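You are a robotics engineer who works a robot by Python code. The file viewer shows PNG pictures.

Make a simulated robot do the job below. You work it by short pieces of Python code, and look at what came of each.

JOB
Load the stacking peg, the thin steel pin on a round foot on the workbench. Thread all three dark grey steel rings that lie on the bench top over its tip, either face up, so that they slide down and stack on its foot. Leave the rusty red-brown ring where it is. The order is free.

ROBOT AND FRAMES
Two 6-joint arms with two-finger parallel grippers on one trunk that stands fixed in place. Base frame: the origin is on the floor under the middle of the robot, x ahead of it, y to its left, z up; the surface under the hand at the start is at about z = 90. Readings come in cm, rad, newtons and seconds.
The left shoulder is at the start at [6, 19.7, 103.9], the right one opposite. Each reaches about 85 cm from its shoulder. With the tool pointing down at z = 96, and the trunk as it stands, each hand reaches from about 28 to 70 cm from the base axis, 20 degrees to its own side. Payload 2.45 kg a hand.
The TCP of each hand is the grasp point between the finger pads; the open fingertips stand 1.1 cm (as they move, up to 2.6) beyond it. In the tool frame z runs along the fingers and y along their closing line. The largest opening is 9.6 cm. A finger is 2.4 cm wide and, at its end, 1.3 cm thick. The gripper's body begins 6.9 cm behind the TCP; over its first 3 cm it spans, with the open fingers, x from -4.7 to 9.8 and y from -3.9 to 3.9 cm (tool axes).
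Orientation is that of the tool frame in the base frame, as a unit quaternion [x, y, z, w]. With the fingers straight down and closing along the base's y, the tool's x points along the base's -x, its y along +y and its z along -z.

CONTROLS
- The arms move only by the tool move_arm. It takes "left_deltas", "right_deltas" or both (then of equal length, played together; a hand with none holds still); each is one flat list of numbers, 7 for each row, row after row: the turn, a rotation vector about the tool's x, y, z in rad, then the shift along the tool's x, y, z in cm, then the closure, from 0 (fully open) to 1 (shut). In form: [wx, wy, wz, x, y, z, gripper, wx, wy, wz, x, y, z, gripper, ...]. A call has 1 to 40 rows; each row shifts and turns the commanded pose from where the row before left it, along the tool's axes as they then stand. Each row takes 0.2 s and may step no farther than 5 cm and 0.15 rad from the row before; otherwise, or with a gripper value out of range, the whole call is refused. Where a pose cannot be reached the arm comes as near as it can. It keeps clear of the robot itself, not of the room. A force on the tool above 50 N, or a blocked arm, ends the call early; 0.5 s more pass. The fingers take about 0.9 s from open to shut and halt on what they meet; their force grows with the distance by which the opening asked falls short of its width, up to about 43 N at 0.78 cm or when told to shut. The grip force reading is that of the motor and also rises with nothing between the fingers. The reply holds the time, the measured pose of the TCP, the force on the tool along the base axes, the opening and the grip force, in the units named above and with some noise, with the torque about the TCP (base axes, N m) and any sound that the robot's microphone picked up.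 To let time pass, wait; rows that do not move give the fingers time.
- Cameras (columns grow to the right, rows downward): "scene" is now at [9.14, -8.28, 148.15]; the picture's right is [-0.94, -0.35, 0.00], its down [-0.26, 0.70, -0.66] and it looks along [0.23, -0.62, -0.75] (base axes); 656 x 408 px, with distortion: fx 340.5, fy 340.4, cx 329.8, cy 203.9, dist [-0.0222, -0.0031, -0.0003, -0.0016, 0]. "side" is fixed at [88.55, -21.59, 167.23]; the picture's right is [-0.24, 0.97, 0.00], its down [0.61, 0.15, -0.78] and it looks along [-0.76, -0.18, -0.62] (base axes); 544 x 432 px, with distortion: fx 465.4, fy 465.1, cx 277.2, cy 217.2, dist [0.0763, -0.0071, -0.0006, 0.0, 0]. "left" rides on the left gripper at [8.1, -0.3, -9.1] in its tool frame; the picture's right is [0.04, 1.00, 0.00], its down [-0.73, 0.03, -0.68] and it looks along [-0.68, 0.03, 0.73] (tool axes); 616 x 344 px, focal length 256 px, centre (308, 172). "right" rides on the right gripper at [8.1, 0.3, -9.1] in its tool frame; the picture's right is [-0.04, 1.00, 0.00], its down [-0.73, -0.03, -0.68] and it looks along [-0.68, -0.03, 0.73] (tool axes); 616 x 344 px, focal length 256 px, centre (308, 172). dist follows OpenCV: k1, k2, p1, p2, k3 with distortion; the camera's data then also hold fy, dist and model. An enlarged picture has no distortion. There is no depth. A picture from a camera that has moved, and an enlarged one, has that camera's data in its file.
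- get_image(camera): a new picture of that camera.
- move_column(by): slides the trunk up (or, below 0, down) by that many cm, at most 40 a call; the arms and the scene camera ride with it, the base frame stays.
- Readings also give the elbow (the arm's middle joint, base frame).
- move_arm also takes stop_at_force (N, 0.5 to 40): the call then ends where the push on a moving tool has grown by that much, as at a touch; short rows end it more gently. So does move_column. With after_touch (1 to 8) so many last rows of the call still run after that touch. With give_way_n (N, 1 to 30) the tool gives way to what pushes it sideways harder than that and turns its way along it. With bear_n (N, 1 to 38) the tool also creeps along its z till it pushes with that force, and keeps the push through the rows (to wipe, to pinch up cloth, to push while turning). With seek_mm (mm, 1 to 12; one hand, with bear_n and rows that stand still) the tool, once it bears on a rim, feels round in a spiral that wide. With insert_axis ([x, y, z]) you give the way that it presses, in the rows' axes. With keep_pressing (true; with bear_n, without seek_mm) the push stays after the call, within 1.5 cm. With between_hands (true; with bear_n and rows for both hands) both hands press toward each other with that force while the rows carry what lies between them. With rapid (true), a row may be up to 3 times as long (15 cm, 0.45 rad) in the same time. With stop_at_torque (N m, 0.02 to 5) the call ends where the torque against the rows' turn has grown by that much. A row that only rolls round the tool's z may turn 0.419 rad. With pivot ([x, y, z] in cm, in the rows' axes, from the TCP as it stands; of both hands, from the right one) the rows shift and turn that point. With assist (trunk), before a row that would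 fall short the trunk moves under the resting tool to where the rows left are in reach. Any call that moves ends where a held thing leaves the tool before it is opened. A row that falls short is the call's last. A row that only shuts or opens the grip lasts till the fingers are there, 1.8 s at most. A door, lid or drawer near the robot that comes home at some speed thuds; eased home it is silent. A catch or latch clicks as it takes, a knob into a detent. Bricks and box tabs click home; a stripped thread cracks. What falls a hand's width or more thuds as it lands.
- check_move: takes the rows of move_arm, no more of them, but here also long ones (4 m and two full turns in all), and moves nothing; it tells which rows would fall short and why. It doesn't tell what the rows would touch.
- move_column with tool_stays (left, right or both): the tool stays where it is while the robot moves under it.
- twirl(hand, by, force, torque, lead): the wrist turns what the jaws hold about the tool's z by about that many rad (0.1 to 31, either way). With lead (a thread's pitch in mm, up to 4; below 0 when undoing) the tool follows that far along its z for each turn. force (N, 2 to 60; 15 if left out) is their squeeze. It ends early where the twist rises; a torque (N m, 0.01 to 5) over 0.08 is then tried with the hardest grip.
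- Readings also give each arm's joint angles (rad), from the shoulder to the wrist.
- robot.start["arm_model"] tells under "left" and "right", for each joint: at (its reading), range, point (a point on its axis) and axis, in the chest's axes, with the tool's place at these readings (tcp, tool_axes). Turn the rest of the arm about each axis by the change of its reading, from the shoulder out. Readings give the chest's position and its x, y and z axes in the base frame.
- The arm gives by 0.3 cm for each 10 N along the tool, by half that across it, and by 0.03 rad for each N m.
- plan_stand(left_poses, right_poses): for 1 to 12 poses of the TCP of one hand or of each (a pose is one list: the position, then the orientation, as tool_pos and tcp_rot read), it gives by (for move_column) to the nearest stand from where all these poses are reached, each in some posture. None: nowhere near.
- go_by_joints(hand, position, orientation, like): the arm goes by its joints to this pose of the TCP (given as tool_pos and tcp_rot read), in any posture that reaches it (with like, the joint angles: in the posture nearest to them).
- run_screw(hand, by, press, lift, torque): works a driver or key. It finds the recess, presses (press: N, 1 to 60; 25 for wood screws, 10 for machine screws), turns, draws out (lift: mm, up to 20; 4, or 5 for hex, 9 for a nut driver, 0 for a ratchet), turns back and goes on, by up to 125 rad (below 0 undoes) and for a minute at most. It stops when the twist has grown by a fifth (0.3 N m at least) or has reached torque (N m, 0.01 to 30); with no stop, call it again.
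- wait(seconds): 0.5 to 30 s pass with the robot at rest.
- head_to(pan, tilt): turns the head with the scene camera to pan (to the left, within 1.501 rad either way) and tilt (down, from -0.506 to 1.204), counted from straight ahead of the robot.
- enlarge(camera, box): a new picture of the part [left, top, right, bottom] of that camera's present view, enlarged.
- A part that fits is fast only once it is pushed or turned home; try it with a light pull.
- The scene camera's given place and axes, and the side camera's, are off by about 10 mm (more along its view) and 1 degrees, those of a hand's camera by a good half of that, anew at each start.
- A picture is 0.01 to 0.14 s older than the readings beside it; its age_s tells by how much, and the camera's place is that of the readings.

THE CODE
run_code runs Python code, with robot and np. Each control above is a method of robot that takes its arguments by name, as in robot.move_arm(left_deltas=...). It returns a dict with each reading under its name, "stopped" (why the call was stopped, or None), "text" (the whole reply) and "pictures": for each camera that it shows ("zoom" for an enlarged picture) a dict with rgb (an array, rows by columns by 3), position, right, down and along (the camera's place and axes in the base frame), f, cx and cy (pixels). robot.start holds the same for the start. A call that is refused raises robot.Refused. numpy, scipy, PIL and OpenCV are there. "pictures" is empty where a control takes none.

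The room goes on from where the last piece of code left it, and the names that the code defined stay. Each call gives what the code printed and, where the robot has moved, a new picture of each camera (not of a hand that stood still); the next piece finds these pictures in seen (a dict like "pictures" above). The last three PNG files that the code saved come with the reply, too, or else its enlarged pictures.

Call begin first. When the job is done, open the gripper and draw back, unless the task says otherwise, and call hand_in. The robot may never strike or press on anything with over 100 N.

Request:
begin()

```text
The code runs in /workdir/runs/start0.
time: 0.0
left_tool_pos: [43.66, -4.23, 121.71]
left_tcp_rot: [0.001, 1.0, -0.001, 0.0]
left_wrist_force: [-0.2, -0.2, -0.4]
left_wrist_torque: [0.02, -0.02, 0.01]
left_grip_width: 9.6
left_grip_force: 0.1
left_joint angles: [-0.766, 0.693, 0.0, 0.794, -0.264, 1.892, 0.712]
left_elbow: [23.56, 12.03, 131.66]
right_tool_pos: [30.31, -38.06, 121.67]
right_tcp_rot: [0.001, 1.0, -0.001, 0.0]
right_wrist_force: [0.4, -0.3, -0.9]
right_wrist_torque: [0.01, -0.02, -0.01]
right_grip_width: 9.6
right_grip_force: 0.0
right_joint angles: [0.145, -0.171, 0.0, 1.494, -0.353, 1.754, -0.22]
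right_elbow: [3.72, -30.77, 135.68]
trunk travel left (down, up): [-51.4, 7.6]
chest position: [0.11, 0.0, 103.77]
chest axes: [[1.0, -0.0002, -0.0004], [0.0002, 1.0, 0.0], [0.0004, 0.0, 1.0]]
head pan, tilt: [-1.215, 0.848]
at 0 s; pictures: scene, right, left, side
```

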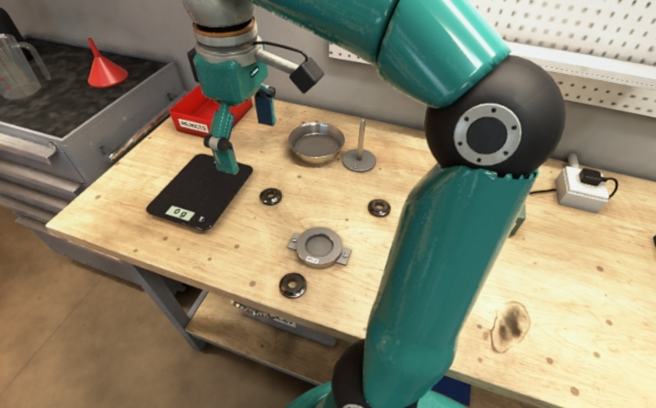

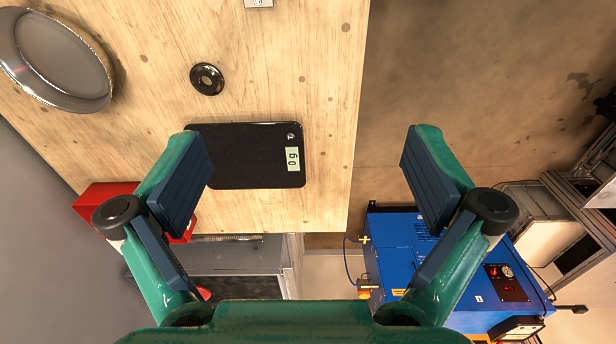

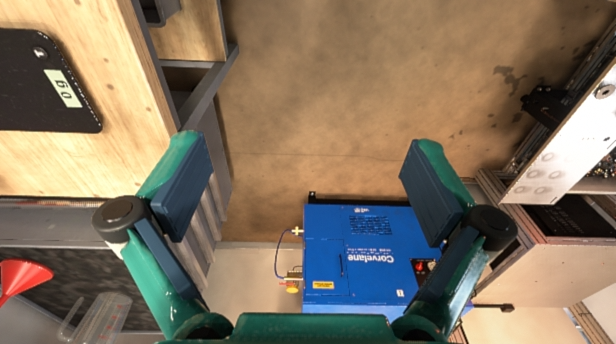

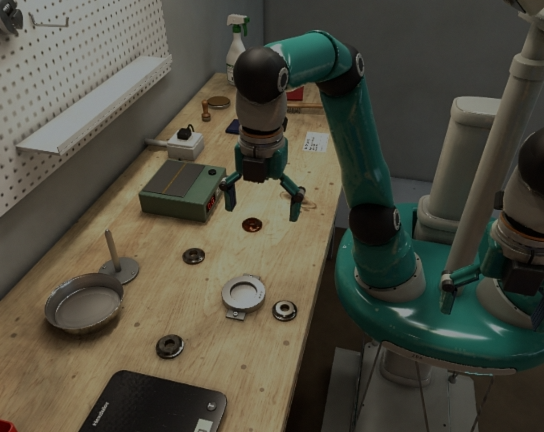

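```python
import json
from PIL import Image
print(robot.start.keys())
for k,v in robot.start['pictures'].items():
    print(k,{a:b for a,b in v.items() if a!='rgb'})
print(robot.start['arm_model'])
r1=robot.enlarge(camera='scene',box=[240,100,420,310])
r2=robot.enlarge(camera='side',box=[30,200,320,380])
for i,r in enumerate([r1,r2]):
    z=r['pictures']['zoom']; print({a:b for a,b in z.items() if a!='rgb'}, z['rgb'].shape)
    Image.fromarray(z['rgb']).save(f'z{i}.png')
```

```text
dict_keys(['stopped', 'text', 'time', 'left_tool_pos', 'left_tcp_rot', 'left_wrist_force', 'left_wrist_torque', 'left_grip_width', 'left_grip_force', 'left_joint angles', 'left_elbow', 'right_tool_pos', 'right_tcp_rot', 'right_wrist_force', 'right_wrist_torque', 'right_grip_width', 'right_grip_force', 'right_joint angles', 'right_elbow', 'trunk travel left (down, up)', 'chest position', 'chest axes', 'head pan, tilt', 'pictures', 'arm_model'])
scene {'position': array([  9.14,  -8.28, 148.15]), 'right': array([-9.373e-01, -3.486e-01,  4.000e-04]), 'down': array([-0.2619,  0.7035, -0.6607]), 'along': array([ 0.2301, -0.6193, -0.7507]), 'f': 340.5, 'cx': 329.8, 'cy': 203.9, 'fy': 340.4, 'dist': array([-0.0222, -0.0031, -0.0003, -0.0016,  0.    ]), 'model': 'radial', 'age_s': 0.028}
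right {'position': array([ 22.11, -37.76, 130.75]), 'right': array([ 4.100e-02,  9.992e-01, -1.000e-04]), 'down': array([ 0.7326, -0.03  ,  0.6801]), 'along': array([ 0.6794, -0.028 , -0.7332]), 'f': 255.8, 'cx': 308.0, 'cy': 172.0, 'age_s': 0.035}
left {'position': array([ 35.36,  -4.68, 130.74]), 'right': array([-0.0394,  0.9992, -0.0015]), 'down': array([0.7331, 0.0299, 0.6794]), 'along': array([ 0.6789,  0.0257, -0.7337]), 'f': 255.8, 'cx': 308.0, 'cy': 172.0, 'age_s': 0.033}
side {'position': array([ 88.55, -21.59, 167.23]), 'right': array([-0.2351,  0.972 ,  0.    ]), 'down': array([ 0.6058,  0.1465, -0.782 ]), 'along': array([-0.7601, -0.1838, -0.6233]), 'f': 465.4, 'cx': 277.2, 'cy': 217.2, 'fy': 465.1, 'dist': array([ 0.0763, -0.0071, -0.0006,  0.    ,  0.    ]), 'model': 'radial', 'age_s': 0.098}
{'left': {'at': [-0.76707, 0.69202, 0.0, 0.79378, -0.26267, 1.89194, 0.71297], 'range': [[-2.25147, 2.25147], [-1.46608, 2.05949], [0.0, 0.0], [0.03491, 2.56563], [-2.86234, 2.86234], [-2.00713, 2.00713], [-3.00197, 3.00197]], 'point': [[5.96, 14.3, -14.7], [5.96, 19.72, 0.15], [10.57, 18.2, 8.94], [23.3, 12.08, 27.98], [29.62, 7.82, 34.12], [43.54, -4.21, 40.27], [43.54, -4.22, 33.27]], 'axis': [[-0.0004, 0.3429, 0.9394], [0.6941, 0.6763, -0.2466], [0.0, 0.0, 0.0], [0.6941, 0.6763, -0.2466], [-0.7173, 0.6205, -0.3171], [0.6543, 0.7562, -0.0003], [-0.0009, 0.0012, 1.0]], 'slides': [False, False, False, False, False, False, False], 'tcp': [43.56, -4.24, 18.11], 'tool_axes': [[-1.0, 0.0003, -0.0009], [0.0003, 1.0, -0.0012], [0.0009, -0.0012, -1.0]]}, 'right': {'at': [0.14486, -0.17157, 0.0, 1.4947, -0.35203, 1.75388, -0.22061], 'range': [[-2.25147, 2.25147], [-1.46608, 2.05949], [0.0, 0.0], [0.03491, 2.56563], [-2.86234, 2.86234], [-2.00713, 2.00713], [-3.00197, 3.00197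]], 'point': [[5.96, -14.29, -14.7], [5.96, -19.72, 0.15], [4.26, -22.88, 9.53], [3.75, -30.93, 31.82], [11.64, -33.96, 36.76], [30.25, -38.14, 40.3], [30.25, -38.14, 33.3]], 'axis': [[0.0004, 0.3429, -0.9394], [0.1442, 0.9295, 0.3393], [0.0, 0.0, 0.0], [0.1442, 0.9295, 0.3393], [0.9593, -0.2155, 0.1826], [0.2191, 0.9757, 0.0003], [0.0005, 0.0002, -1.0]], 'slides': [False, False, False, False, False, False, False], 'tcp': [30.26, -38.14, 18.14], 'tool_axes': [[-1.0, 0.0003, -0.0005], [0.0003, 1.0, 0.0002], [0.0005, 0.0002, -1.0]]}}
{'position': array([  9.14,  -8.28, 148.15]), 'right': array([-9.373e-01, -3.486e-01,  4.000e-04]), 'down': array([-0.2619,  0.7035, -0.6607]), 'along': array([ 0.2301, -0.6193, -0.7507]), 'f': 664.1, 'cx': 327.2, 'cy': 203.5, 'age_s': 0.028} (412, 656, 3)
{'position': array([ 88.55, -21.59, 167.23]), 'right': array([-0.2351,  0.972 ,  0.    ]), 'down': array([ 0.6058,  0.1465, -0.782 ]), 'along': array([-0.7601, -0.1838, -0.6233]), 'f': 888.2, 'cx': 462.2, 'cy': 79.9, 'age_s': 0.098} (435, 544, 3)
at 0 s; pictures: z0.png, z1.png
```

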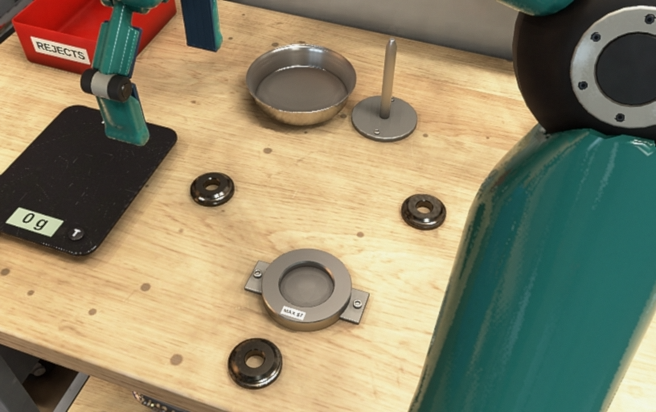

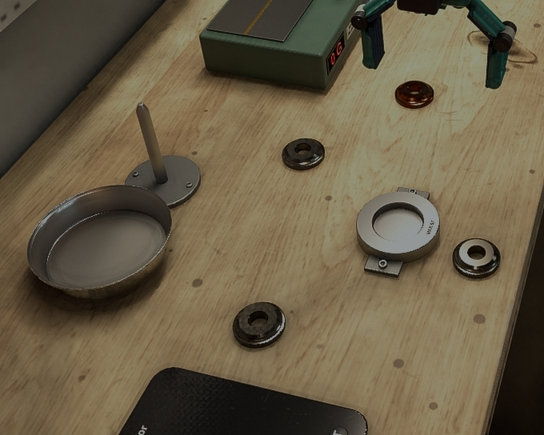

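```python
import cv2
from scipy.spatial.transform import Rotation as R
np.set_printoptions(precision=3,suppress=True)
def ray(p,u,v):
    f=p['f']; fy=p.get('fy',f)
    x=(u-p['cx'])/f; y=(v-p['cy'])/fy
    if 'dist' in p:
        K=np.array([[f,0,p['cx']],[0,fy,p['cy']],[0,0,1.]])
        x,y=cv2.undistortPoints(np.array([[[u,v]]],float),K,np.array(p['dist']))[0,0]
    d=np.array(p['along'])+x*np.array(p['right'])+y*np.array(p['down'])
    return np.array(p['position'],float),d/np.linalg.norm(d)
def onz(p,u,v,z):
    o,d=ray(p,u,v); return o+d*(z-o[2])/d[2]
def tri(rays):
    A=np.zeros((3,3));b=np.zeros(3)
    for o,d in rays:
        M=np.eye(3)-np.outer(d,d);A+=M;b+=M@o
    x=np.linalg.solve(A,b)
    return x,[np.linalg.norm(np.cross(x-o,d)) for o,d in rays]
def proj(p,X):
    d=np.array(X,float)-p['position']
    z=d@p['along']
    return np.array([p['cx']+p['f']*(d@p['right'])/z,p['cy']+p.get('fy',p['f'])*(d@p['down'])/z])
s=r1['pictures']['zoom'];t=r2['pictures']['zoom']
for n,a,b in [('A',(212,186),(259,320)),('B',(423,208),(303,150)),('C',(255,360),(477,254)),('tip',(392,41),(141,103)),('foot',(385,116),(163,180)),('gauge',(306,283),(398,220))]:
    print(n,tri([ray(s,*a),ray(t,*b)]), onz(s,*a,91),onz(t,*b,91))
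print('rust',onz(t,414,92,91))
print(onz(robot.start['pictures']['right'],207,77,91))
```

```text
A (array([ 39.95 , -53.838,  91.674]), [np.float64(0.8905894043514417), np.float64(0.8905894043514253)]) [ 40.28  -53.274  91.   ] [ 39.    -55.068  91.   ]
B (array([ 15.889, -58.633,  92.206]), [np.float64(0.8531203606720753), np.float64(0.8531203606720833)]) [ 16.187 -58.596  91.   ] [ 13.975 -60.144  91.   ]
C (array([ 25.946, -34.681,  91.609]), [np.float64(0.44552555673030375), np.float64(0.44552555673030014)]) [ 26.181 -34.484  91.   ] [ 25.21  -35.223  91.   ]
tip (array([ 24.505, -72.753, 103.534]), [np.float64(1.1693620300710765), np.float64(1.1693620300710945)]) [ 28.811 -88.374  91.   ] [ 10.462 -84.538  91.   ]
foot (array([ 24.586, -72.738,  91.905]), [np.float64(1.0632166851786122), np.float64(1.0632166851786418)]) [ 24.902 -72.209  91.   ] [ 22.907 -74.599  91.   ]
gauge (array([ 24.344, -44.004,  92.724]), [np.float64(0.6346273626435166), np.float64(0.6346273626435172)]) [ 24.889 -44.366  91.   ] [ 22.437 -45.169  91.   ]
rust [ -0.322 -49.794  91.   ]
[ 37.883 -54.349  91.   ]
at 0 s; pictures: none, as the robot has not moved
```

```python
r3=robot.enlarge(camera='scene',box=[280,0,480,130])
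r4=robot.enlarge(camera='side',box=[0,30,220,210])
for i,r in enumerate([r3,r4]):
    z=r['pictures']['zoom']; Image.fromarray(z['rgb']).save(f'z{i}.png')
last=robot.start
GRIP=0.0
def pose(r=None):
    r=r or last
    return np.array(r['right_tool_pos'],float),R.from_quat(r['right_tcp_rot'])
def Rdown(yaw=0,tilt=0):
    # yaw about base z (deg); tilt about tool y (deg)
    return R.from_euler('z',yaw,degrees=True)*R.from_quat([0,1,0,0])*R.from_euler('y',tilt,degrees=True)
def rows_to(p0,R0,p1,R1,g,step=3.0,astep=0.12):
    p0=np.array(p0,float);p1=np.array(p1,float)
    rv=(R0.inv()*R1).as_rotvec()
    n=int(max(1,np.ceil(np.linalg.norm(p1-p0)/step),np.ceil(np.linalg.norm(rv)/astep)))
    rows=[];Rc=R0
    for i in range(n):
        d=Rc.inv().apply((p1-p0)/n)
        rows+=list(rv/n)+list(d)+[g]
        Rc=Rc*R.from_rotvec(rv/n)
    return [float(x) for x in rows]
def show(r):
    print('t',r['time'],'pos',r['right_tool_pos'],'rot',r['right_tcp_rot'],'F',r['right_wrist_force'],'T',r['right_wrist_torque'],'w',r['right_grip_width'],'gf',r['right_grip_force'],'stop',r['stopped'])
    for l in r['text'].split('\n'):
        if 'sound' in l.lower() or 'short' in l.lower() or 'heard' in l.lower(): print('  !!',l)
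print(robot.check_move(right_deltas=rows_to(*pose(),[26,-50,115],Rdown(-60),0))['text'])
```

```text
every row is in reach
at 0 s; pictures: scene, side, z0.png, z1.png
```

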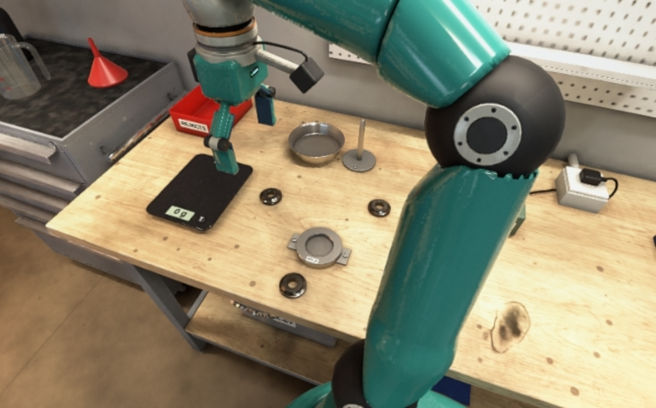

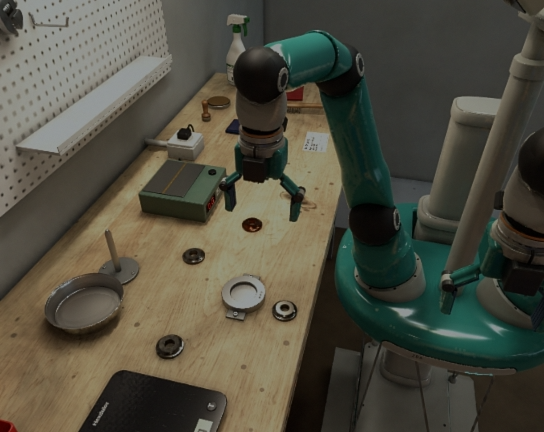

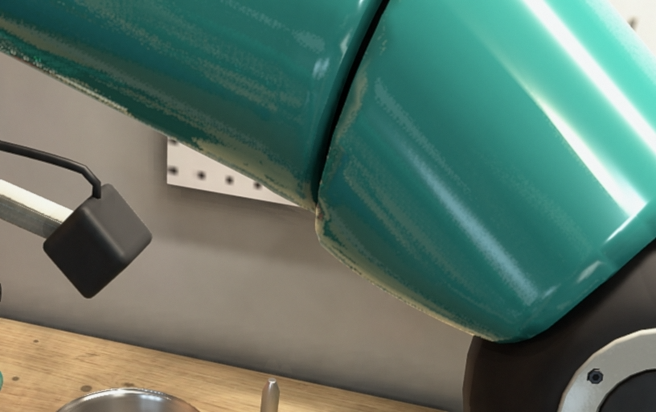

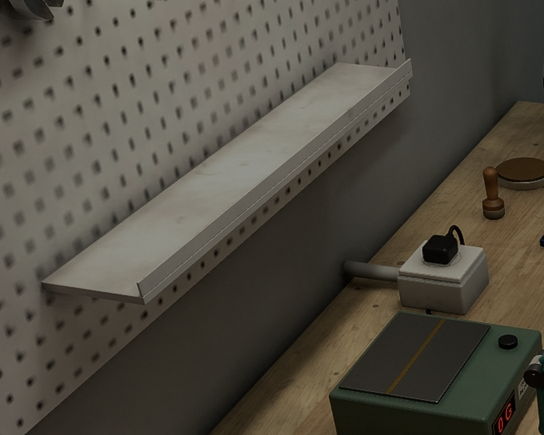

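```python
sd=robot.start['pictures']['side'];sc=robot.start['pictures']['scene']
print(onz(sd,0,298,90),onz(sd,215,73,90),onz(sc,280,101,90),onz(sc,656,205,90))
t2=r4['pictures']['zoom']
def ony(p,u,v,y):
    o,d=ray(p,u,v); return o+d*(y-o[1])/d[1]
for y in (-88,-90,-92):
    a=ony(t2,42,285,y); print(a, onz(t2,143,301,a[2]), onz(t2,411,72,a[2]))
def go(p,Rt,g=None,step=3.0,astep=0.12,**kw):
    global last,GRIP
    if g is not None: GRIP=g
    rows=rows_to(*pose(),p,Rt,GRIP,step,astep)
    for i in range(0,len(rows),280):
        last=robot.move_arm(right_deltas=rows[i:i+280],**kw)
        if last['stopped']: break
    show(last); return last
go([24,-56,113],Rdown(-70))
print(last['text'])
```

```text
[ 35.303 -95.455  90.   ] [-95.964 -93.691  90.   ] [ 56.299 -90.786  90.   ] [-44.621 -82.506  90.   ]
[ 23.778 -88.    121.483] [ 24.061 -78.825 121.483] [-26.291 -78.503 121.483]
[ 21.827 -90.    120.106] [ 22.119 -80.548 120.106] [-29.75  -80.217 120.106]
[ 19.876 -92.    118.728] [ 20.177 -82.272 118.728] [-33.208 -81.931 118.728]
t 3.3 pos [24.08, -56.14, 113.23] rot [0.573, 0.82, 0.001, 0.0] F [0.5, 0.2, -0.2] T [0.03, 0.0, -0.01] w 9.6 gf 0.1 stop None
time: 3.3
left_tool_pos: [43.65, -4.25, 121.69]
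left_tcp_rot: [0.001, 1.0, -0.001, 0.0]
left_wrist_force: [0.4, -0.4, 0.2]
left_wrist_torque: [-0.01, 0.0, 0.01]
left_grip_width: 9.6
left_grip_force: 0.0
left_joint angles: [-0.768, 0.693, 0.0, 0.794, -0.262, 1.892, 0.714]
left_elbow: [23.56, 12.03, 131.66]
right_tool_pos: [24.08, -56.14, 113.23]
right_tcp_rot: [0.573, 0.82, 0.001, 0.0]
right_wrist_force: [0.5, 0.2, -0.2]
right_wrist_torque: [0.03, 0.0, -0.01]
right_grip_width: 9.6
right_grip_force: 0.1
right_joint angles: [0.916, -0.045, 0.0, 1.435, -0.209, 1.471, 0.295]
right_elbow: [7.1, -32.56, 134.82]
right joints allow a turn about the tool's z of: [2.618, -3.316]
trunk travel left (down, up): [-51.4, 7.6]
chest position: [0.11, 0.0, 103.77]
chest axes: [[1.0, -0.0001, -0.0004], [0.0001, 1.0, 0.0], [0.0004, 0.0, 1.0]]
head pan, tilt: [-1.215, 0.848]
at 3 s; pictures: scene, right, side
```

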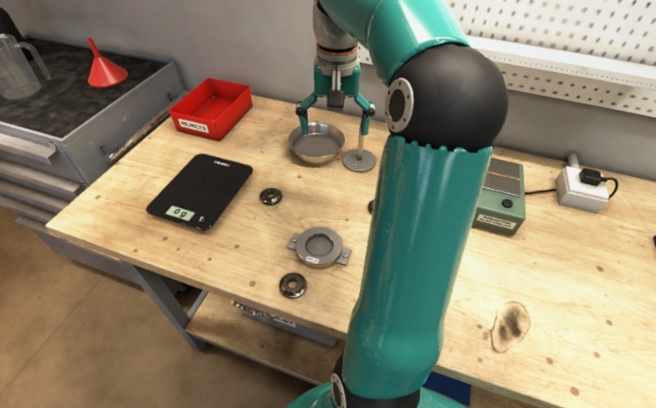

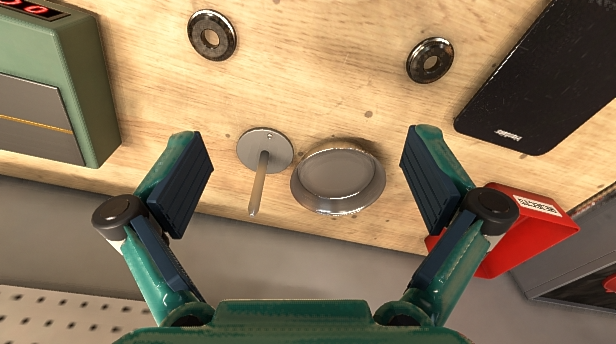

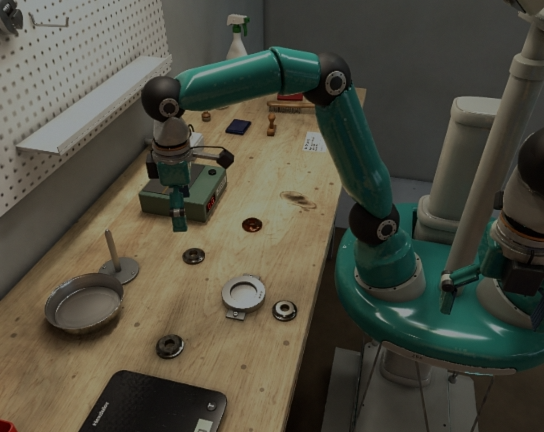

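```python
views={}
def zoom(name,box,cam='right',save=True):
    r=robot.enlarge(camera=cam,box=[int(b) for b in box]); z=r['pictures']['zoom']
    views[name]=z
    if save: Image.fromarray(z['rgb']).save(name+'.png')
    print(name,z['rgb'].shape,{a:b for a,b in z.items() if a!='rgb'})
    return z
views['v1']=seen['right']
zoom('p1',[190,120,340,225]); zoom('b1',[160,5,264,65]); zoom('a1',[378,30,482,90])
```

```text
p1 (344, 616, 3) {'position': array([ 21.53, -48.49, 122.28]), 'right': array([0.952, 0.307, 0.003]), 'down': array([ 0.224, -0.699,  0.679]), 'along': array([ 0.21 , -0.645, -0.734]), 'f': 838.0, 'cx': 448.9, 'cy': 170.4, 'age_s': 0.042}
b1 (344, 616, 3) {'position': array([ 21.53, -48.49, 122.28]), 'right': array([0.952, 0.307, 0.003]), 'down': array([ 0.224, -0.699,  0.679]), 'along': array([ 0.21 , -0.645, -0.734]), 'f': 1466.4, 'cx': 858.4, 'cy': 957.5, 'age_s': 0.042}
a1 (344, 616, 3) {'position': array([ 21.53, -48.49, 122.28]), 'right': array([0.952, 0.307, 0.003]), 'down': array([ 0.224, -0.699,  0.679]), 'along': array([ 0.21 , -0.645, -0.734]), 'f': 1466.4, 'cx': -391.5, 'cy': 814.1, 'age_s': 0.042}
at 3 s; pictures: p1.png, b1.png, a1.png
```

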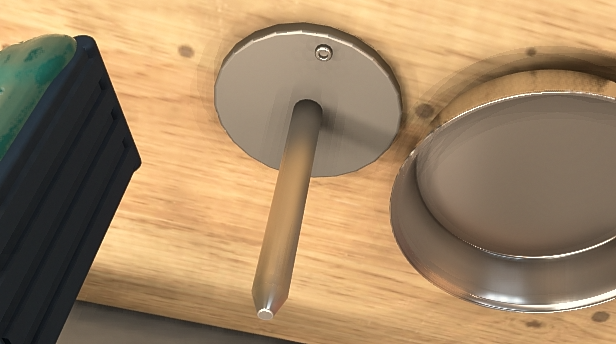

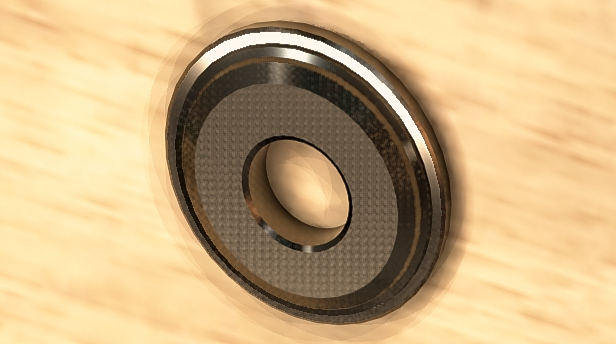

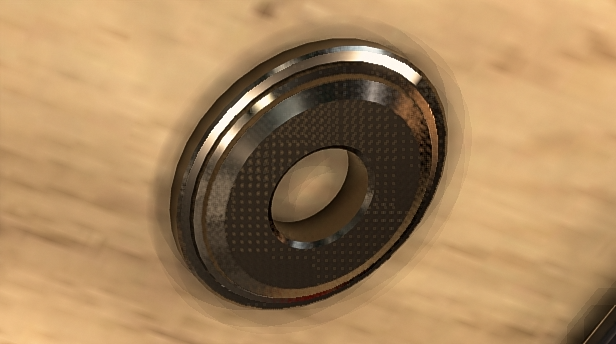

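```python
cal=[]
def snap(name=None,save=False):
    r=robot.get_image(camera='right'); p=dict(r['pictures']['right'])
    p['tcp']=pose(r) if 'right_tool_pos' in r else pose()
    if name: views[name]=p
    if save: Image.fromarray(p['rgb']).save(name+'.png')
    return p
cal.append(snap())
for p,y,tl in [([26,-64,111],-90,0),([26,-62,110],-135,0),([28,-60,110],-30,0),([28,-56,110],10,0),([26,-56,108],-70,-20),([26,-45,106],-70,0),([24,-46,108],-130,0)]:
    rows=rows_to(*pose(),p,Rdown(y,tl),0)
    c=robot.check_move(right_deltas=rows)['text']; print(c)
    if 'every row is in reach' not in c: continue
    go(p,Rdown(y,tl)); last=robot.wait(seconds=0.5); cal.append(snap())
ims=[c['rgb'] for c in cal]
while len(ims)%2: ims.append(ims[0]*0)
Image.fromarray(np.vstack([np.hstack(ims[i:i+2]) for i in range(0,len(ims),2)])).save('cal.png')
```

```text
every row is in reach
t 4.4 pos [25.8, -63.81, 110.82] rot [0.707, 0.707, 0.002, -0.001] F [0.1, -0.2, -0.1] T [0.0, 0.04, -0.01] w 9.6 gf 0.0 stop None
every row is in reach
t 6.6 pos [26.01, -61.96, 110.03] rot [0.925, 0.381, -0.002, -0.002] F [-0.1, 0.1, 0.0] T [0.01, 0.01, 0.0] w 9.6 gf 0.1 stop None
every row is in reach
t 10.9 pos [28.13, -60.26, 110.02] rot [0.257, 0.966, 0.001, -0.001] F [0.8, 0.7, -0.4] T [-0.01, -0.01, -0.01] w 9.6 gf 0.1 stop None
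every row is in reach
t 13.3 pos [27.98, -56.05, 109.87] rot [-0.085, 0.996, -0.001, 0.001] F [0.6, -0.3, 0.7] T [0.02, 0.04, 0.0] w 9.6 gf 0.1 stop None
every row is in reach
t 16.5 pos [25.9, -55.84, 107.95] rot [0.565, 0.807, -0.099, 0.143] F [0.2, 0.7, 0.3] T [-0.06, -0.01, -0.02] w 9.6 gf 0.1 stop None
every row is in reach
t 18.3 pos [26.0, -45.16, 106.13] rot [0.574, 0.819, 0.0, 0.0] F [-0.2, 0.0, 0.3] T [0.02, 0.01, -0.02] w 9.6 gf 0.0 stop None
every row is in reach
t 20.8 pos [23.93, -45.84, 107.99] rot [0.906, 0.423, 0.001, 0.002] F [0.2, -0.3, 0.4] T [0.03, -0.02, -0.03] w 9.6 gf 0.1 stop None
at 21 s; pictures: scene, right, side, cal.png
```

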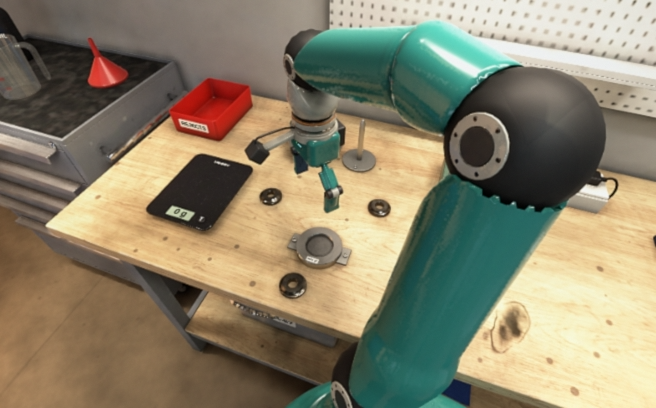

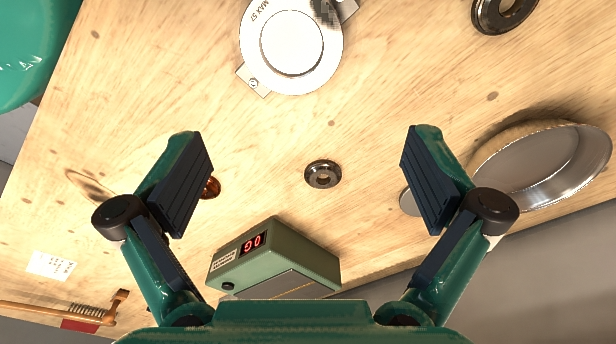

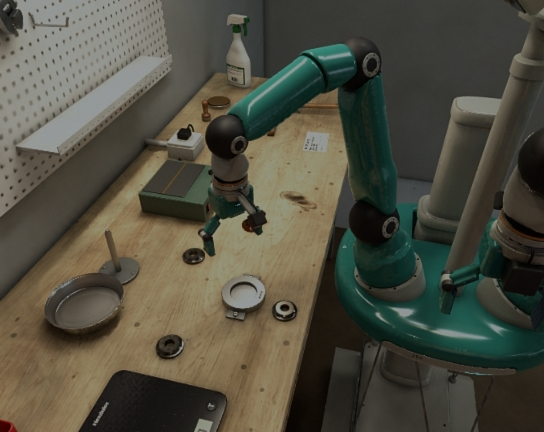

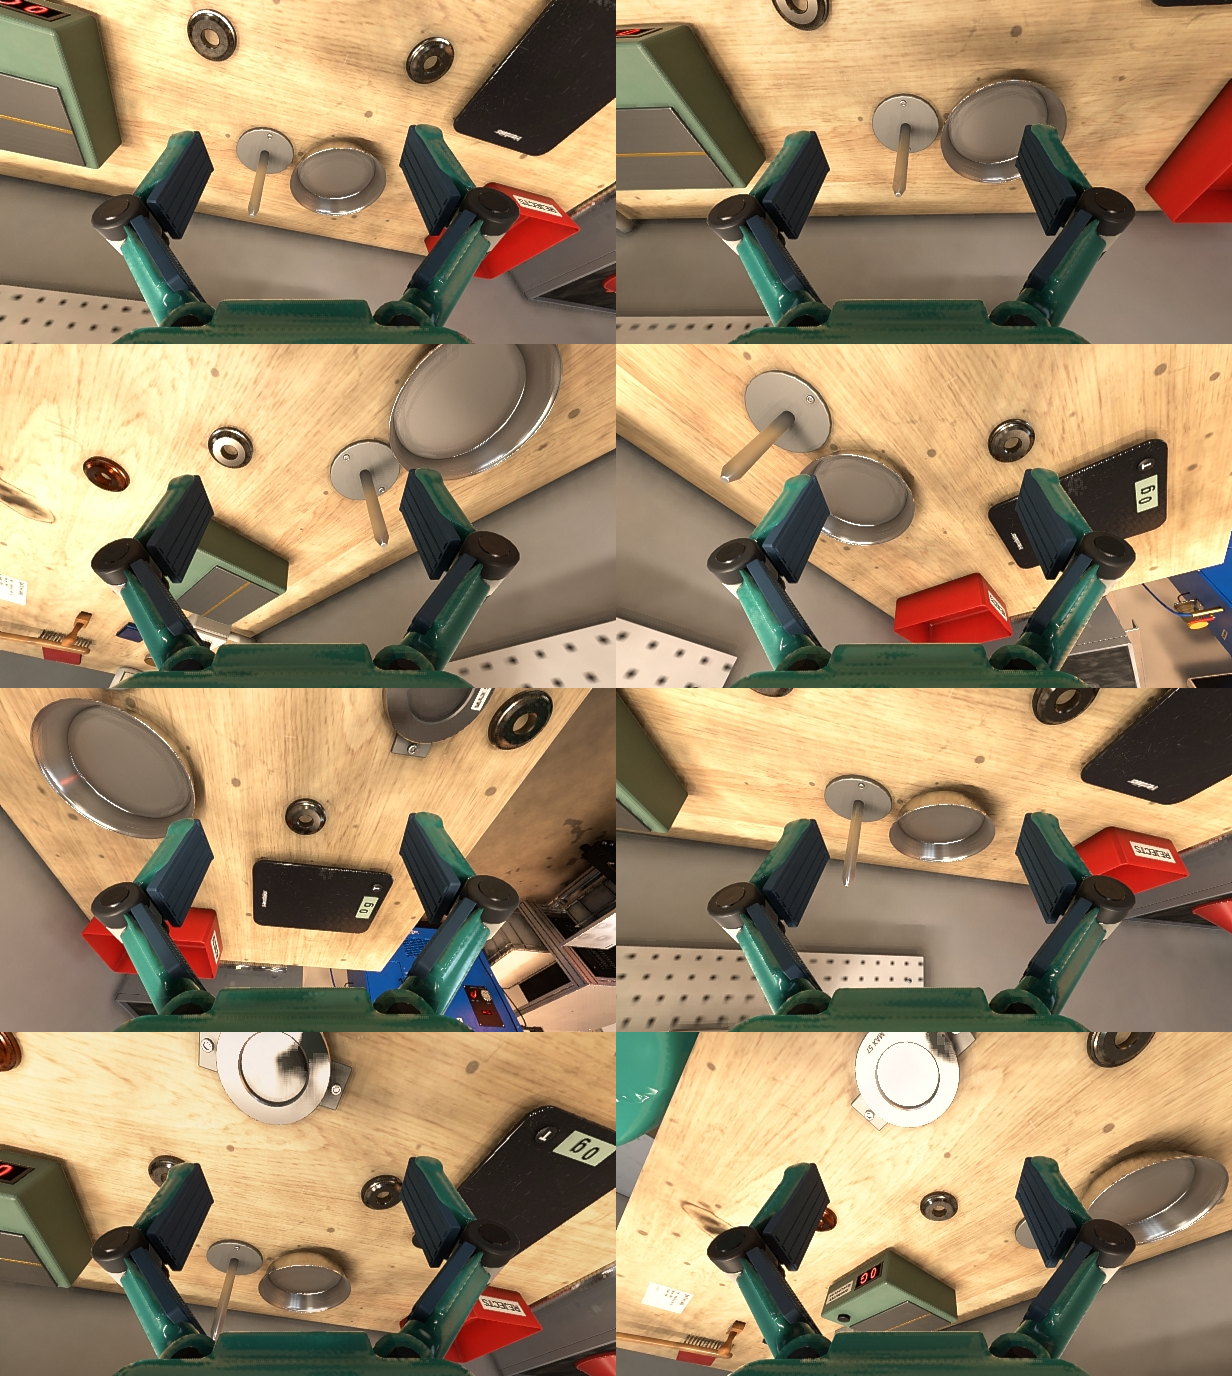

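```python
from scipy.optimize import least_squares
from PIL import ImageDraw
CORR=np.zeros(6)
def corr(p,c=None):
    c=CORR if c is None else c
    M=np.array([p['right'],p['down'],p['along']]).T
    U,_,Vt=np.linalg.svd(M);M=U@Vt
    q=dict(p); q['position']=np.array(p['position'])+M@c[3:6]
    M2=M@R.from_rotvec(c[:3]).as_matrix()
    q['right'],q['down'],q['along']=M2.T
    return q
def projN(p,X):
    d=np.asarray(X,float)-p['position']; z=d@p['along']
    return np.stack([p['cx']+p['f']*(d@p['right'])/z,p['cy']+p['f']*(d@p['down'])/z],-1),z
def onzN(p,uv,z):
    d=p['along']+((uv[:,0:1]-p['cx'])/p['f'])*p['right']+((uv[:,1:2]-p['cy'])/p['f'])*p['down']
    return p['position']+d*((z-p['position'][2])/d[:,2:3])
def rect(p,z,x0,x1,y0,y1,res,img=None):
    xs=np.arange(x0,x1,res);ys=np.arange(y1,y0,-res)
    X,Y=np.meshgrid(xs,ys);P=np.stack([X,Y,np.full_like(X,z)],-1)
    uv,dz=projN(p,P); uv[dz<=0.5]=-100
    im=cv2.remap(p['rgb'] if img is None else img,uv[...,0].astype('f4'),uv[...,1].astype('f4'),cv2.INTER_LINEAR)
    return im,uv
def woodmask(p):
    h=cv2.cvtColor(cv2.GaussianBlur(p['rgb'],(0,0),1.5),cv2.COLOR_RGB2HSV)
    m=((h[...,0]>8)&(h[...,0]<28)&(h[...,1]>45)&(h[...,2]>140)).astype('u1')*255
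    m=cv2.morphologyEx(m,cv2.MORPH_CLOSE,np.ones((11,11),'u1'))
    return cv2.erode(m,np.ones((7,7),'u1'))
def matches(cal,ZT):
    res=0.1;x0,x1,y0,y1=-5,60,-88,-30
    G=[]
    for p in cal:
        q=corr(p); im,uv=rect(q,ZT,x0,x1,y0,y1,res); m,_=rect(q,ZT,x0,x1,y0,y1,res,woodmask(p))
        g=cv2.cvtColor(im,cv2.COLOR_RGB2GRAY).astype('f4'); g=cv2.GaussianBlur(g,(0,0),1.0)-cv2.GaussianBlur(g,(0,0),6)
        G.append((g,m>250,uv))
    out=[];h=20;S=16
    for i in range(len(cal)):
      for j in range(i+1,len(cal)):
        gi,mi,ui=G[i];gj,mj,uj=G[j]
        for r in range(h+S,gi.shape[0]-h-S,20):
          for c in range(h+S,gi.shape[1]-h-S,20):
            if not(mi[r-h:r+h+1,c-h:c+h+1].all() and mj[r-h:r+h+1,c-h:c+h+1].all()): continue
            sc_=cv2.matchTemplate(gj[r-h-S:r+h+S+1,c-h-S:c+h+S+1],gi[r-h:r+h+1,c-h:c+h+1],cv2.TM_CCOEFF_NORMED)
            _,mx,_,(a,b)=cv2.minMaxLoc(sc_)
            if mx<0.75 or a in(0,2*S) or b in(0,2*S): continue
            cxx=2*sc_[b,a]-sc_[b,a-1]-sc_[b,a+1]; cyy=2*sc_[b,a]-sc_[b-1,a]-sc_[b+1,a]
            if min(cxx,cyy)<0.03: continue
            da=0.5*(sc_[b,a+1]-sc_[b,a-1])/cxx; db=0.5*(sc_[b+1,a]-sc_[b-1,a])/cyy
            X=np.array([x0+(c+a+da-S)*res,y1-(r+b+db-S)*res,ZT])
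            out.append((i,j,*ui[r,c],*projN(corr(cal[j]),X)[0]))
    return np.array(out)
def fit(M,cal):
    def f(x):
        Q=[corr(p,x[:6]) for p in cal]; A=np.zeros((len(M),3));B=A.copy()
        for k,q in enumerate(Q):
            a=M[:,0]==k;b=M[:,1]==k
            A[a]=onzN(q,M[a,2:4],x[6]);B[b]=onzN(q,M[b,4:6],x[6])
        return np.r_[(A-B)[:,:2].ravel()/0.05,x[:3]/0.012,x[3:6]/0.6]
    s=least_squares(f,np.r_[CORR,ZT],loss='soft_l1'); e=f(s.x)[:-6].reshape(-1,2)*0.05
    print(len(M),s.x,'med err',np.median(np.linalg.norm(e,axis=1)),'sd',np.sqrt(np.diag(np.linalg.inv(s.jac.T@s.jac))))
    return s.x,e
ZT=90.0
for it in range(3):
    M=matches(cal,ZT); x,e=fit(M,cal); CORR=x[:6];ZT=x[6]
for i in range(8):
    print(i,[(j,int(((M[:,0]==i)&(M[:,1]==j)).sum()),np.median(e[(M[:,0]==i)&(M[:,1]==j)],0).round(2).tolist()) for j in range(8) if ((M[:,0]==i)&(M[:,1]==j)).sum()>2])
```

```text
1193 [ 0.001 -0.011 -0.005  0.395  0.207  0.532 89.802] med err 0.05953196267173983 sd [0.    0.    0.    0.009 0.011 0.007 0.01 ]
1167 [ 0.    -0.011 -0.005  0.396  0.201  0.536 89.802] med err 0.059072625737344515 sd [0.    0.    0.    0.009 0.011 0.007 0.01 ]
1164 [ 0.    -0.011 -0.005  0.397  0.2    0.536 89.801] med err 0.05906359000130196 sd [0.    0.    0.    0.009 0.011 0.007 0.01 ]
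0 [(1, 49, [0.13, -0.0]), (2, 53, [0.0, -0.03]), (3, 50, [0.09, 0.0]), (4, 27, [0.04, -0.06]), (5, 65, [0.02, -0.02]), (6, 49, [0.05, -0.0]), (7, 47, [0.03, -0.03])]
1 [(2, 57, [-0.12, -0.03]), (3, 52, [0.04, 0.04]), (5, 47, [-0.11, -0.03]), (6, 38, [0.01, 0.04]), (7, 35, [-0.1, -0.06])]
2 [(3, 14, [0.05, 0.0]), (5, 63, [0.02, 0.0]), (6, 28, [0.05, -0.02]), (7, 71, [0.05, -0.02])]
3 [(4, 43, [-0.05, -0.07]), (5, 36, [-0.07, -0.02]), (6, 66, [-0.04, 0.0]), (7, 19, [-0.07, -0.01])]
4 [(5, 19, [-0.02, 0.05]), (6, 46, [-0.01, 0.07]), (7, 25, [-0.02, 0.06])]
5 [(6, 35, [0.03, 0.02]), (7, 56, [0.02, -0.02])]
6 [(7, 71, [0.0, -0.0])]
7 []
at 21 s; pictures: none, as the robot has not moved
```

```python
def crop(p,uv,h=20,s=8):
    u,v=int(round(uv[0])),int(round(uv[1]))
    im=np.pad(p['rgb'],((h,h),(h,h),(0,0)))[v:v+2*h,u:u+2*h]
    return cv2.resize(im,None,fx=s,fy=s,interpolation=cv2.INTER_CUBIC),(u-h,v-h)
tips={0:(252,213),1:(281,193),2:(384,199),3:(109,135),5:(231,196)}
P,er=tri([ray(corr(cal[k]),*v) for k,v in tips.items()]+[ray(corr(views['p1']),265,314)]);print(P,er)
tiles=[]
for k in tips:
    im,o=crop(cal[k],tips[k],15,8); tiles.append(im); print(k,o,proj(corr(cal[k]),P))
Image.fromarray(np.hstack(tiles)).save('tips.png')
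def rectc(p,c,z,h=4,res=0.025):
    im,_=rect(corr(p),z,c[0]-h,c[0]+h-1e-6,c[1]-h+1e-6,c[1]+h,res)
    im=im.copy();n=im.shape[0]
    cv2.line(im,(n//2,0),(n//2,n),(0,255,255),1);cv2.line(im,(0,n//2),(n,n//2),(0,255,255),1)
    return im
a=onz(corr(views['a1']),322,197,90.9);b=onz(corr(views['b1']),297,194,90.9);ft=onz(corr(views['p1']),308,102,90.4);c=onz(corr(cal[4]),523,34,90.9)
print(a,b,c,ft)
row1=[rectc(p,a,90.9) for p in (views['a1'],cal[3],cal[4],cal[6])]
row2=[rectc(p,b,90.9) for p in (views['b1'],cal[2],cal[7],cal[0])]
row3=[rectc(p,ft,90.4,5,0.03125) for p in (views['p1'],cal[1],cal[2],cal[3])]
Image.fromarray(np.vstack([np.hstack(r) for r in (row1,row2,row3)])).save('rect.png')
```

```text
[ 22.936 -75.072 102.433] [np.float64(0.15967255486476625), np.float64(0.1915409336544164), np.float64(0.07596561055593963), np.float64(0.06280402769372587), np.float64(0.03440249447115266), np.float64(0.20615753282481888)]
0 (237, 198) [251.443 214.207]
1 (266, 178) [282.904 193.243]
2 (369, 184) [383.516 199.632]
3 (94, 120) [109.88  134.635]
5 (216, 181) [230.828 196.253]
[ 39.304 -55.127  90.9  ] [ 13.925 -60.372  90.9  ] [ 24.738 -35.338  90.9  ] [ 22.928 -74.62   90.4  ]
at 21 s; pictures: tips.png, rect.png
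```

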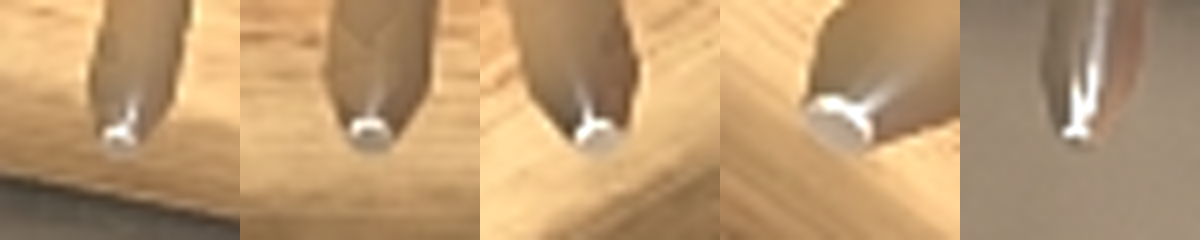

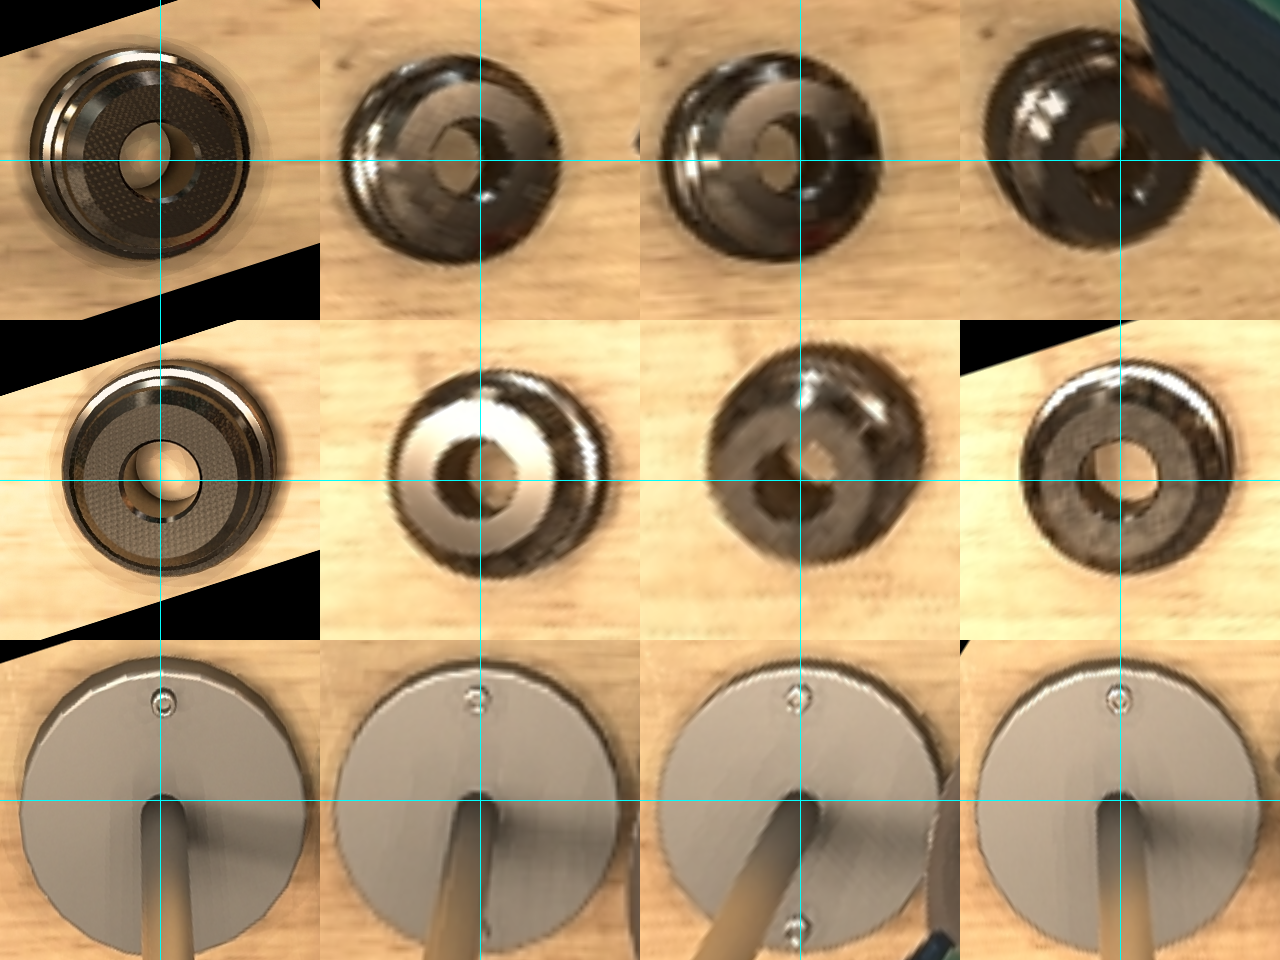

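```python
_corr0=corr
def corr(p,c=None):
    q=_corr0(p,c); q['cx']=p['cx']-0.5; q['cy']=p['cy']-0.5; return q
for it in range(2):
    M=matches(cal,ZT); x,e=fit(M,cal); CORR=x[:6];ZT=x[6]
tp={0:(120,137),1:(371-240,135),2:(596-480,137),3:(840-720,127),5:(1077-960,133)}
tips2={k:(tips[k][0]-15+(v[0]+.5)/8-.5,tips[k][1]-15+(v[1]+.5)/8-.5) for k,v in tp.items()}
TIP,er=tri([ray(corr(cal[k]),*v) for k,v in tips2.items()]+[ray(corr(views['p1']),265,314)]);print(TIP,np.array(er))
print('green',onz(corr(cal[0]),103,50,ZT),onz(corr(cal[0]),122,143,ZT),onz(corr(cal[7]),275,215,ZT))
print('board corner',tri([ray(corr(cal[5]),307,268),ray(corr(cal[3]),121,310)]))
print('bowl',tri([ray(corr(cal[0]),338,180),ray(corr(cal[1]),388,133),ray(corr(cal[4]),113,80),ray(corr(cal[3]),243,154)]))
go([27,-58,100],Rdown(-45),g=0.46)
last=robot.wait(seconds=0.6);show(last)
```

```text
1152 [ 0.002 -0.011 -0.005  0.35   0.184  0.559 89.786] med err 0.055169733147622135 sd [0.    0.    0.    0.009 0.011 0.007 0.01 ]
1163 [ 0.002 -0.011 -0.005  0.342  0.179  0.563 89.783] med err 0.05480494770243966 sd [0.    0.    0.    0.008 0.011 0.007 0.01 ]
[ 22.908 -74.967 102.617] [0.066 0.066 0.027 0.03  0.047 0.078]
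green [  1.441 -65.987  89.783] [  1.331 -80.478  89.783] [  1.604 -62.323  89.783]
board corner (array([ 37.615, -92.727, 107.659]), [np.float64(0.12722558689875305), np.float64(0.12722558689877336)])
bowl (array([ 36.755, -78.229,  88.478]), [np.float64(0.36773777058908097), np.float64(0.4181706089764137), np.float64(0.8362901323441585), np.float64(0.5580895116261758)])
t 24.4 pos [27.2, -58.03, 100.13] rot [0.382, 0.924, 0.002, 0.002] F [1.7, 0.2, 0.1] T [0.05, -0.02, -0.03] w 5.21 gf 0.1 stop None
t 25.0 pos [27.18, -57.98, 100.16] rot [0.384, 0.923, 0.001, 0.002] F [-0.6, 0.2, 0.3] T [-0.03, -0.02, 0.03] w 5.21 gf 0.0 stop None
at 25 s; pictures: scene, right, side
```

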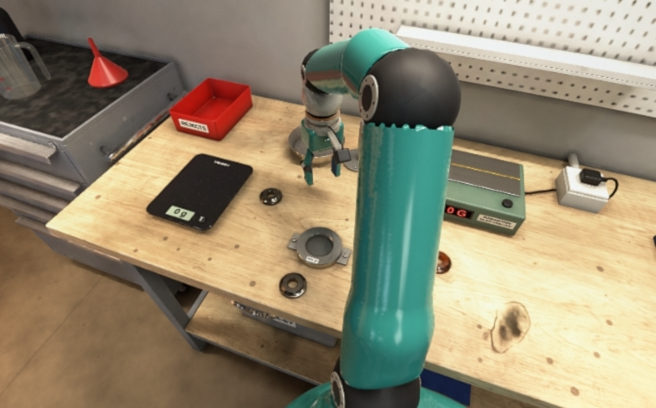

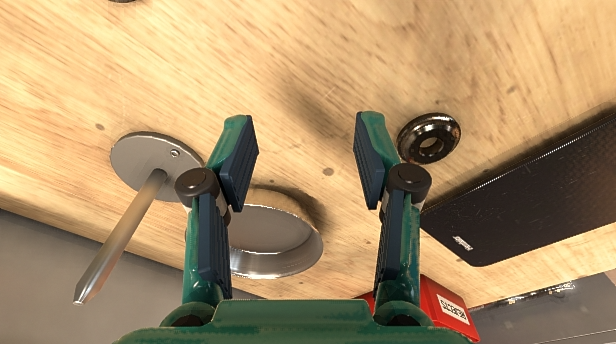

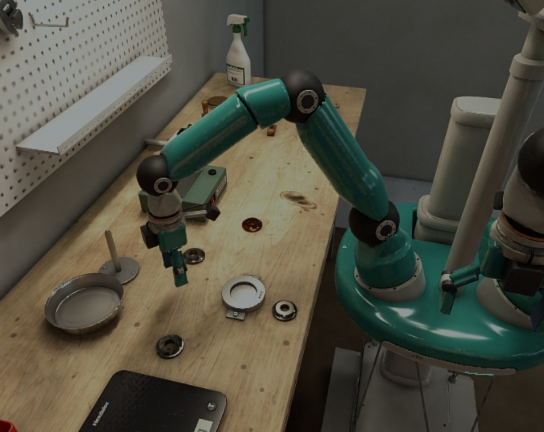

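```python
print('tip check',proj(corr(seen['right']),TIP))
go([27,-58,93.2],Rdown(-45))
last=robot.move_arm(right_deltas=[0,0,0,0,0,0.1,GRIP]*22,stop_at_force=3);show(last)
last=robot.wait(seconds=0.6);show(last)
touch=pose()[0]
last=robot.move_arm(right_deltas=[0,0,0,0,0,-1.5,GRIP]*4);show(last)
```

```text
tip check [ 77.279 302.996]
t 26.1 pos [26.95, -57.87, 93.23] rot [0.379, 0.925, -0.001, -0.003] F [0.9, 0.8, -0.4] T [0.03, 0.0, 0.01] w 5.21 gf 0.0 stop None
t 28.4 pos [26.85, -58.09, 92.44] rot [0.38, 0.925, -0.002, -0.002] F [0.4, -0.3, 1.9] T [0.0, -0.05, -0.02] w 5.21 gf 0.2 stop stopped in row 9 (right hand): the force on the tool changed by as much as was asked; the commanded pose now lies on the row's line, as far along as the tool got
t 29.0 pos [26.85, -58.09, 92.44] rot [0.38, 0.925, -0.002, -0.002] F [-1.1, -0.7, 2.5] T [0.05, -0.07, 0.0] w 5.21 gf 0.3 stop None
t 30.3 pos [26.86, -58.1, 98.35] rot [0.38, 0.925, -0.002, -0.002] F [0.2, -0.8, 0.7] T [-0.01, 0.03, -0.01] w 5.21 gf 0.1 stop None
at 30 s; pictures: scene, right, side
```

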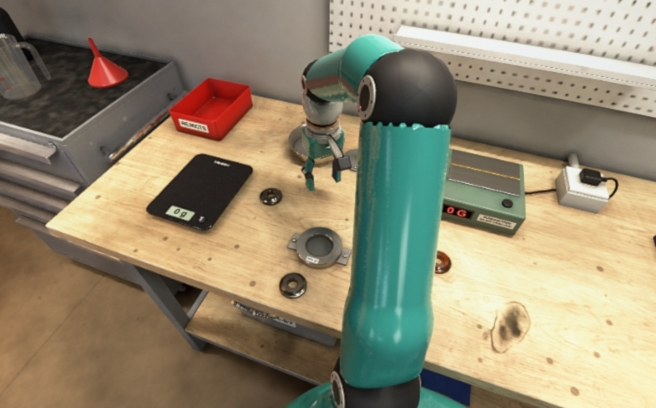

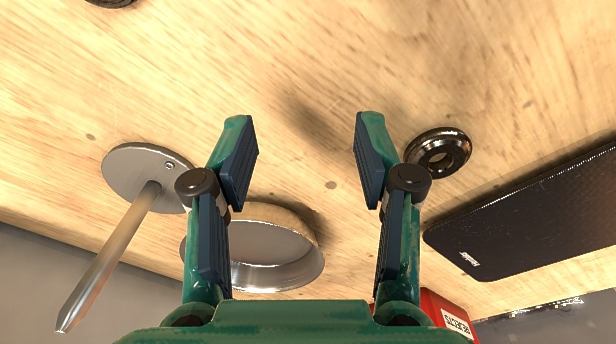

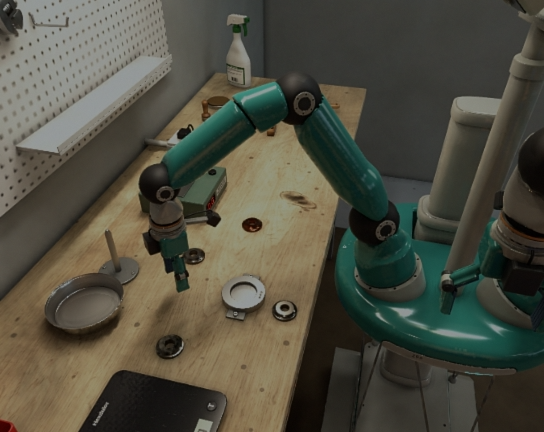

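```python
YAW=-45
def settle(p,Rt,n=3,tol=0.06,**kw):
    global last
    for i in range(n):
        last=robot.wait(seconds=0.5); p0,R0=pose()
        if np.linalg.norm(p0-np.array(p))<tol and (R0.inv()*Rt).magnitude()<0.005: break
        last=robot.move_arm(right_deltas=rows_to(p0,R0,p,Rt,GRIP),**kw)
        if last['stopped']: break
    else: last=robot.wait(seconds=0.5)
    show(last)
B=np.array([13.93,-60.35])
go([*B,98.5],Rdown(YAW),g=0.25)
go([*B,96],Rdown(YAW)); settle([*B,96],Rdown(YAW))
z=zoom('B2',[228,30,388,150])
Image.fromarray(np.hstack([rectc(z,B,h,4,0.0125) for h in (90.9,91.1)])).save('rect.png')
```

```text
t 31.7 pos [14.06, -60.4, 98.3] rot [0.383, 0.924, 0.001, 0.002] F [0.3, -0.2, -0.7] T [0.01, 0.01, 0.0] w 7.2 gf 0.0 stop None
t 32.4 pos [13.8, -60.27, 96.27] rot [0.385, 0.923, -0.001, -0.002] F [0.2, 1.4, -0.4] T [-0.04, -0.02, -0.01] w 7.2 gf 0.1 stop None
t 35.9 pos [13.93, -60.36, 95.9] rot [0.383, 0.924, 0.002, 0.0] F [0.3, -0.3, -0.1] T [-0.02, -0.06, 0.01] w 7.2 gf 0.0 stop None
B2 (344, 616, 3) {'position': array([  8.39, -54.37, 104.99]), 'right': array([0.737, 0.676, 0.002]), 'down': array([ 0.496, -0.543,  0.677]), 'along': array([ 0.459, -0.498, -0.736]), 'f': 733.2, 'cx': 308.0, 'cy': 407.1, 'age_s': 0.035}
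at 36 s; pictures: scene, right, side, B2.png, rect.png
```

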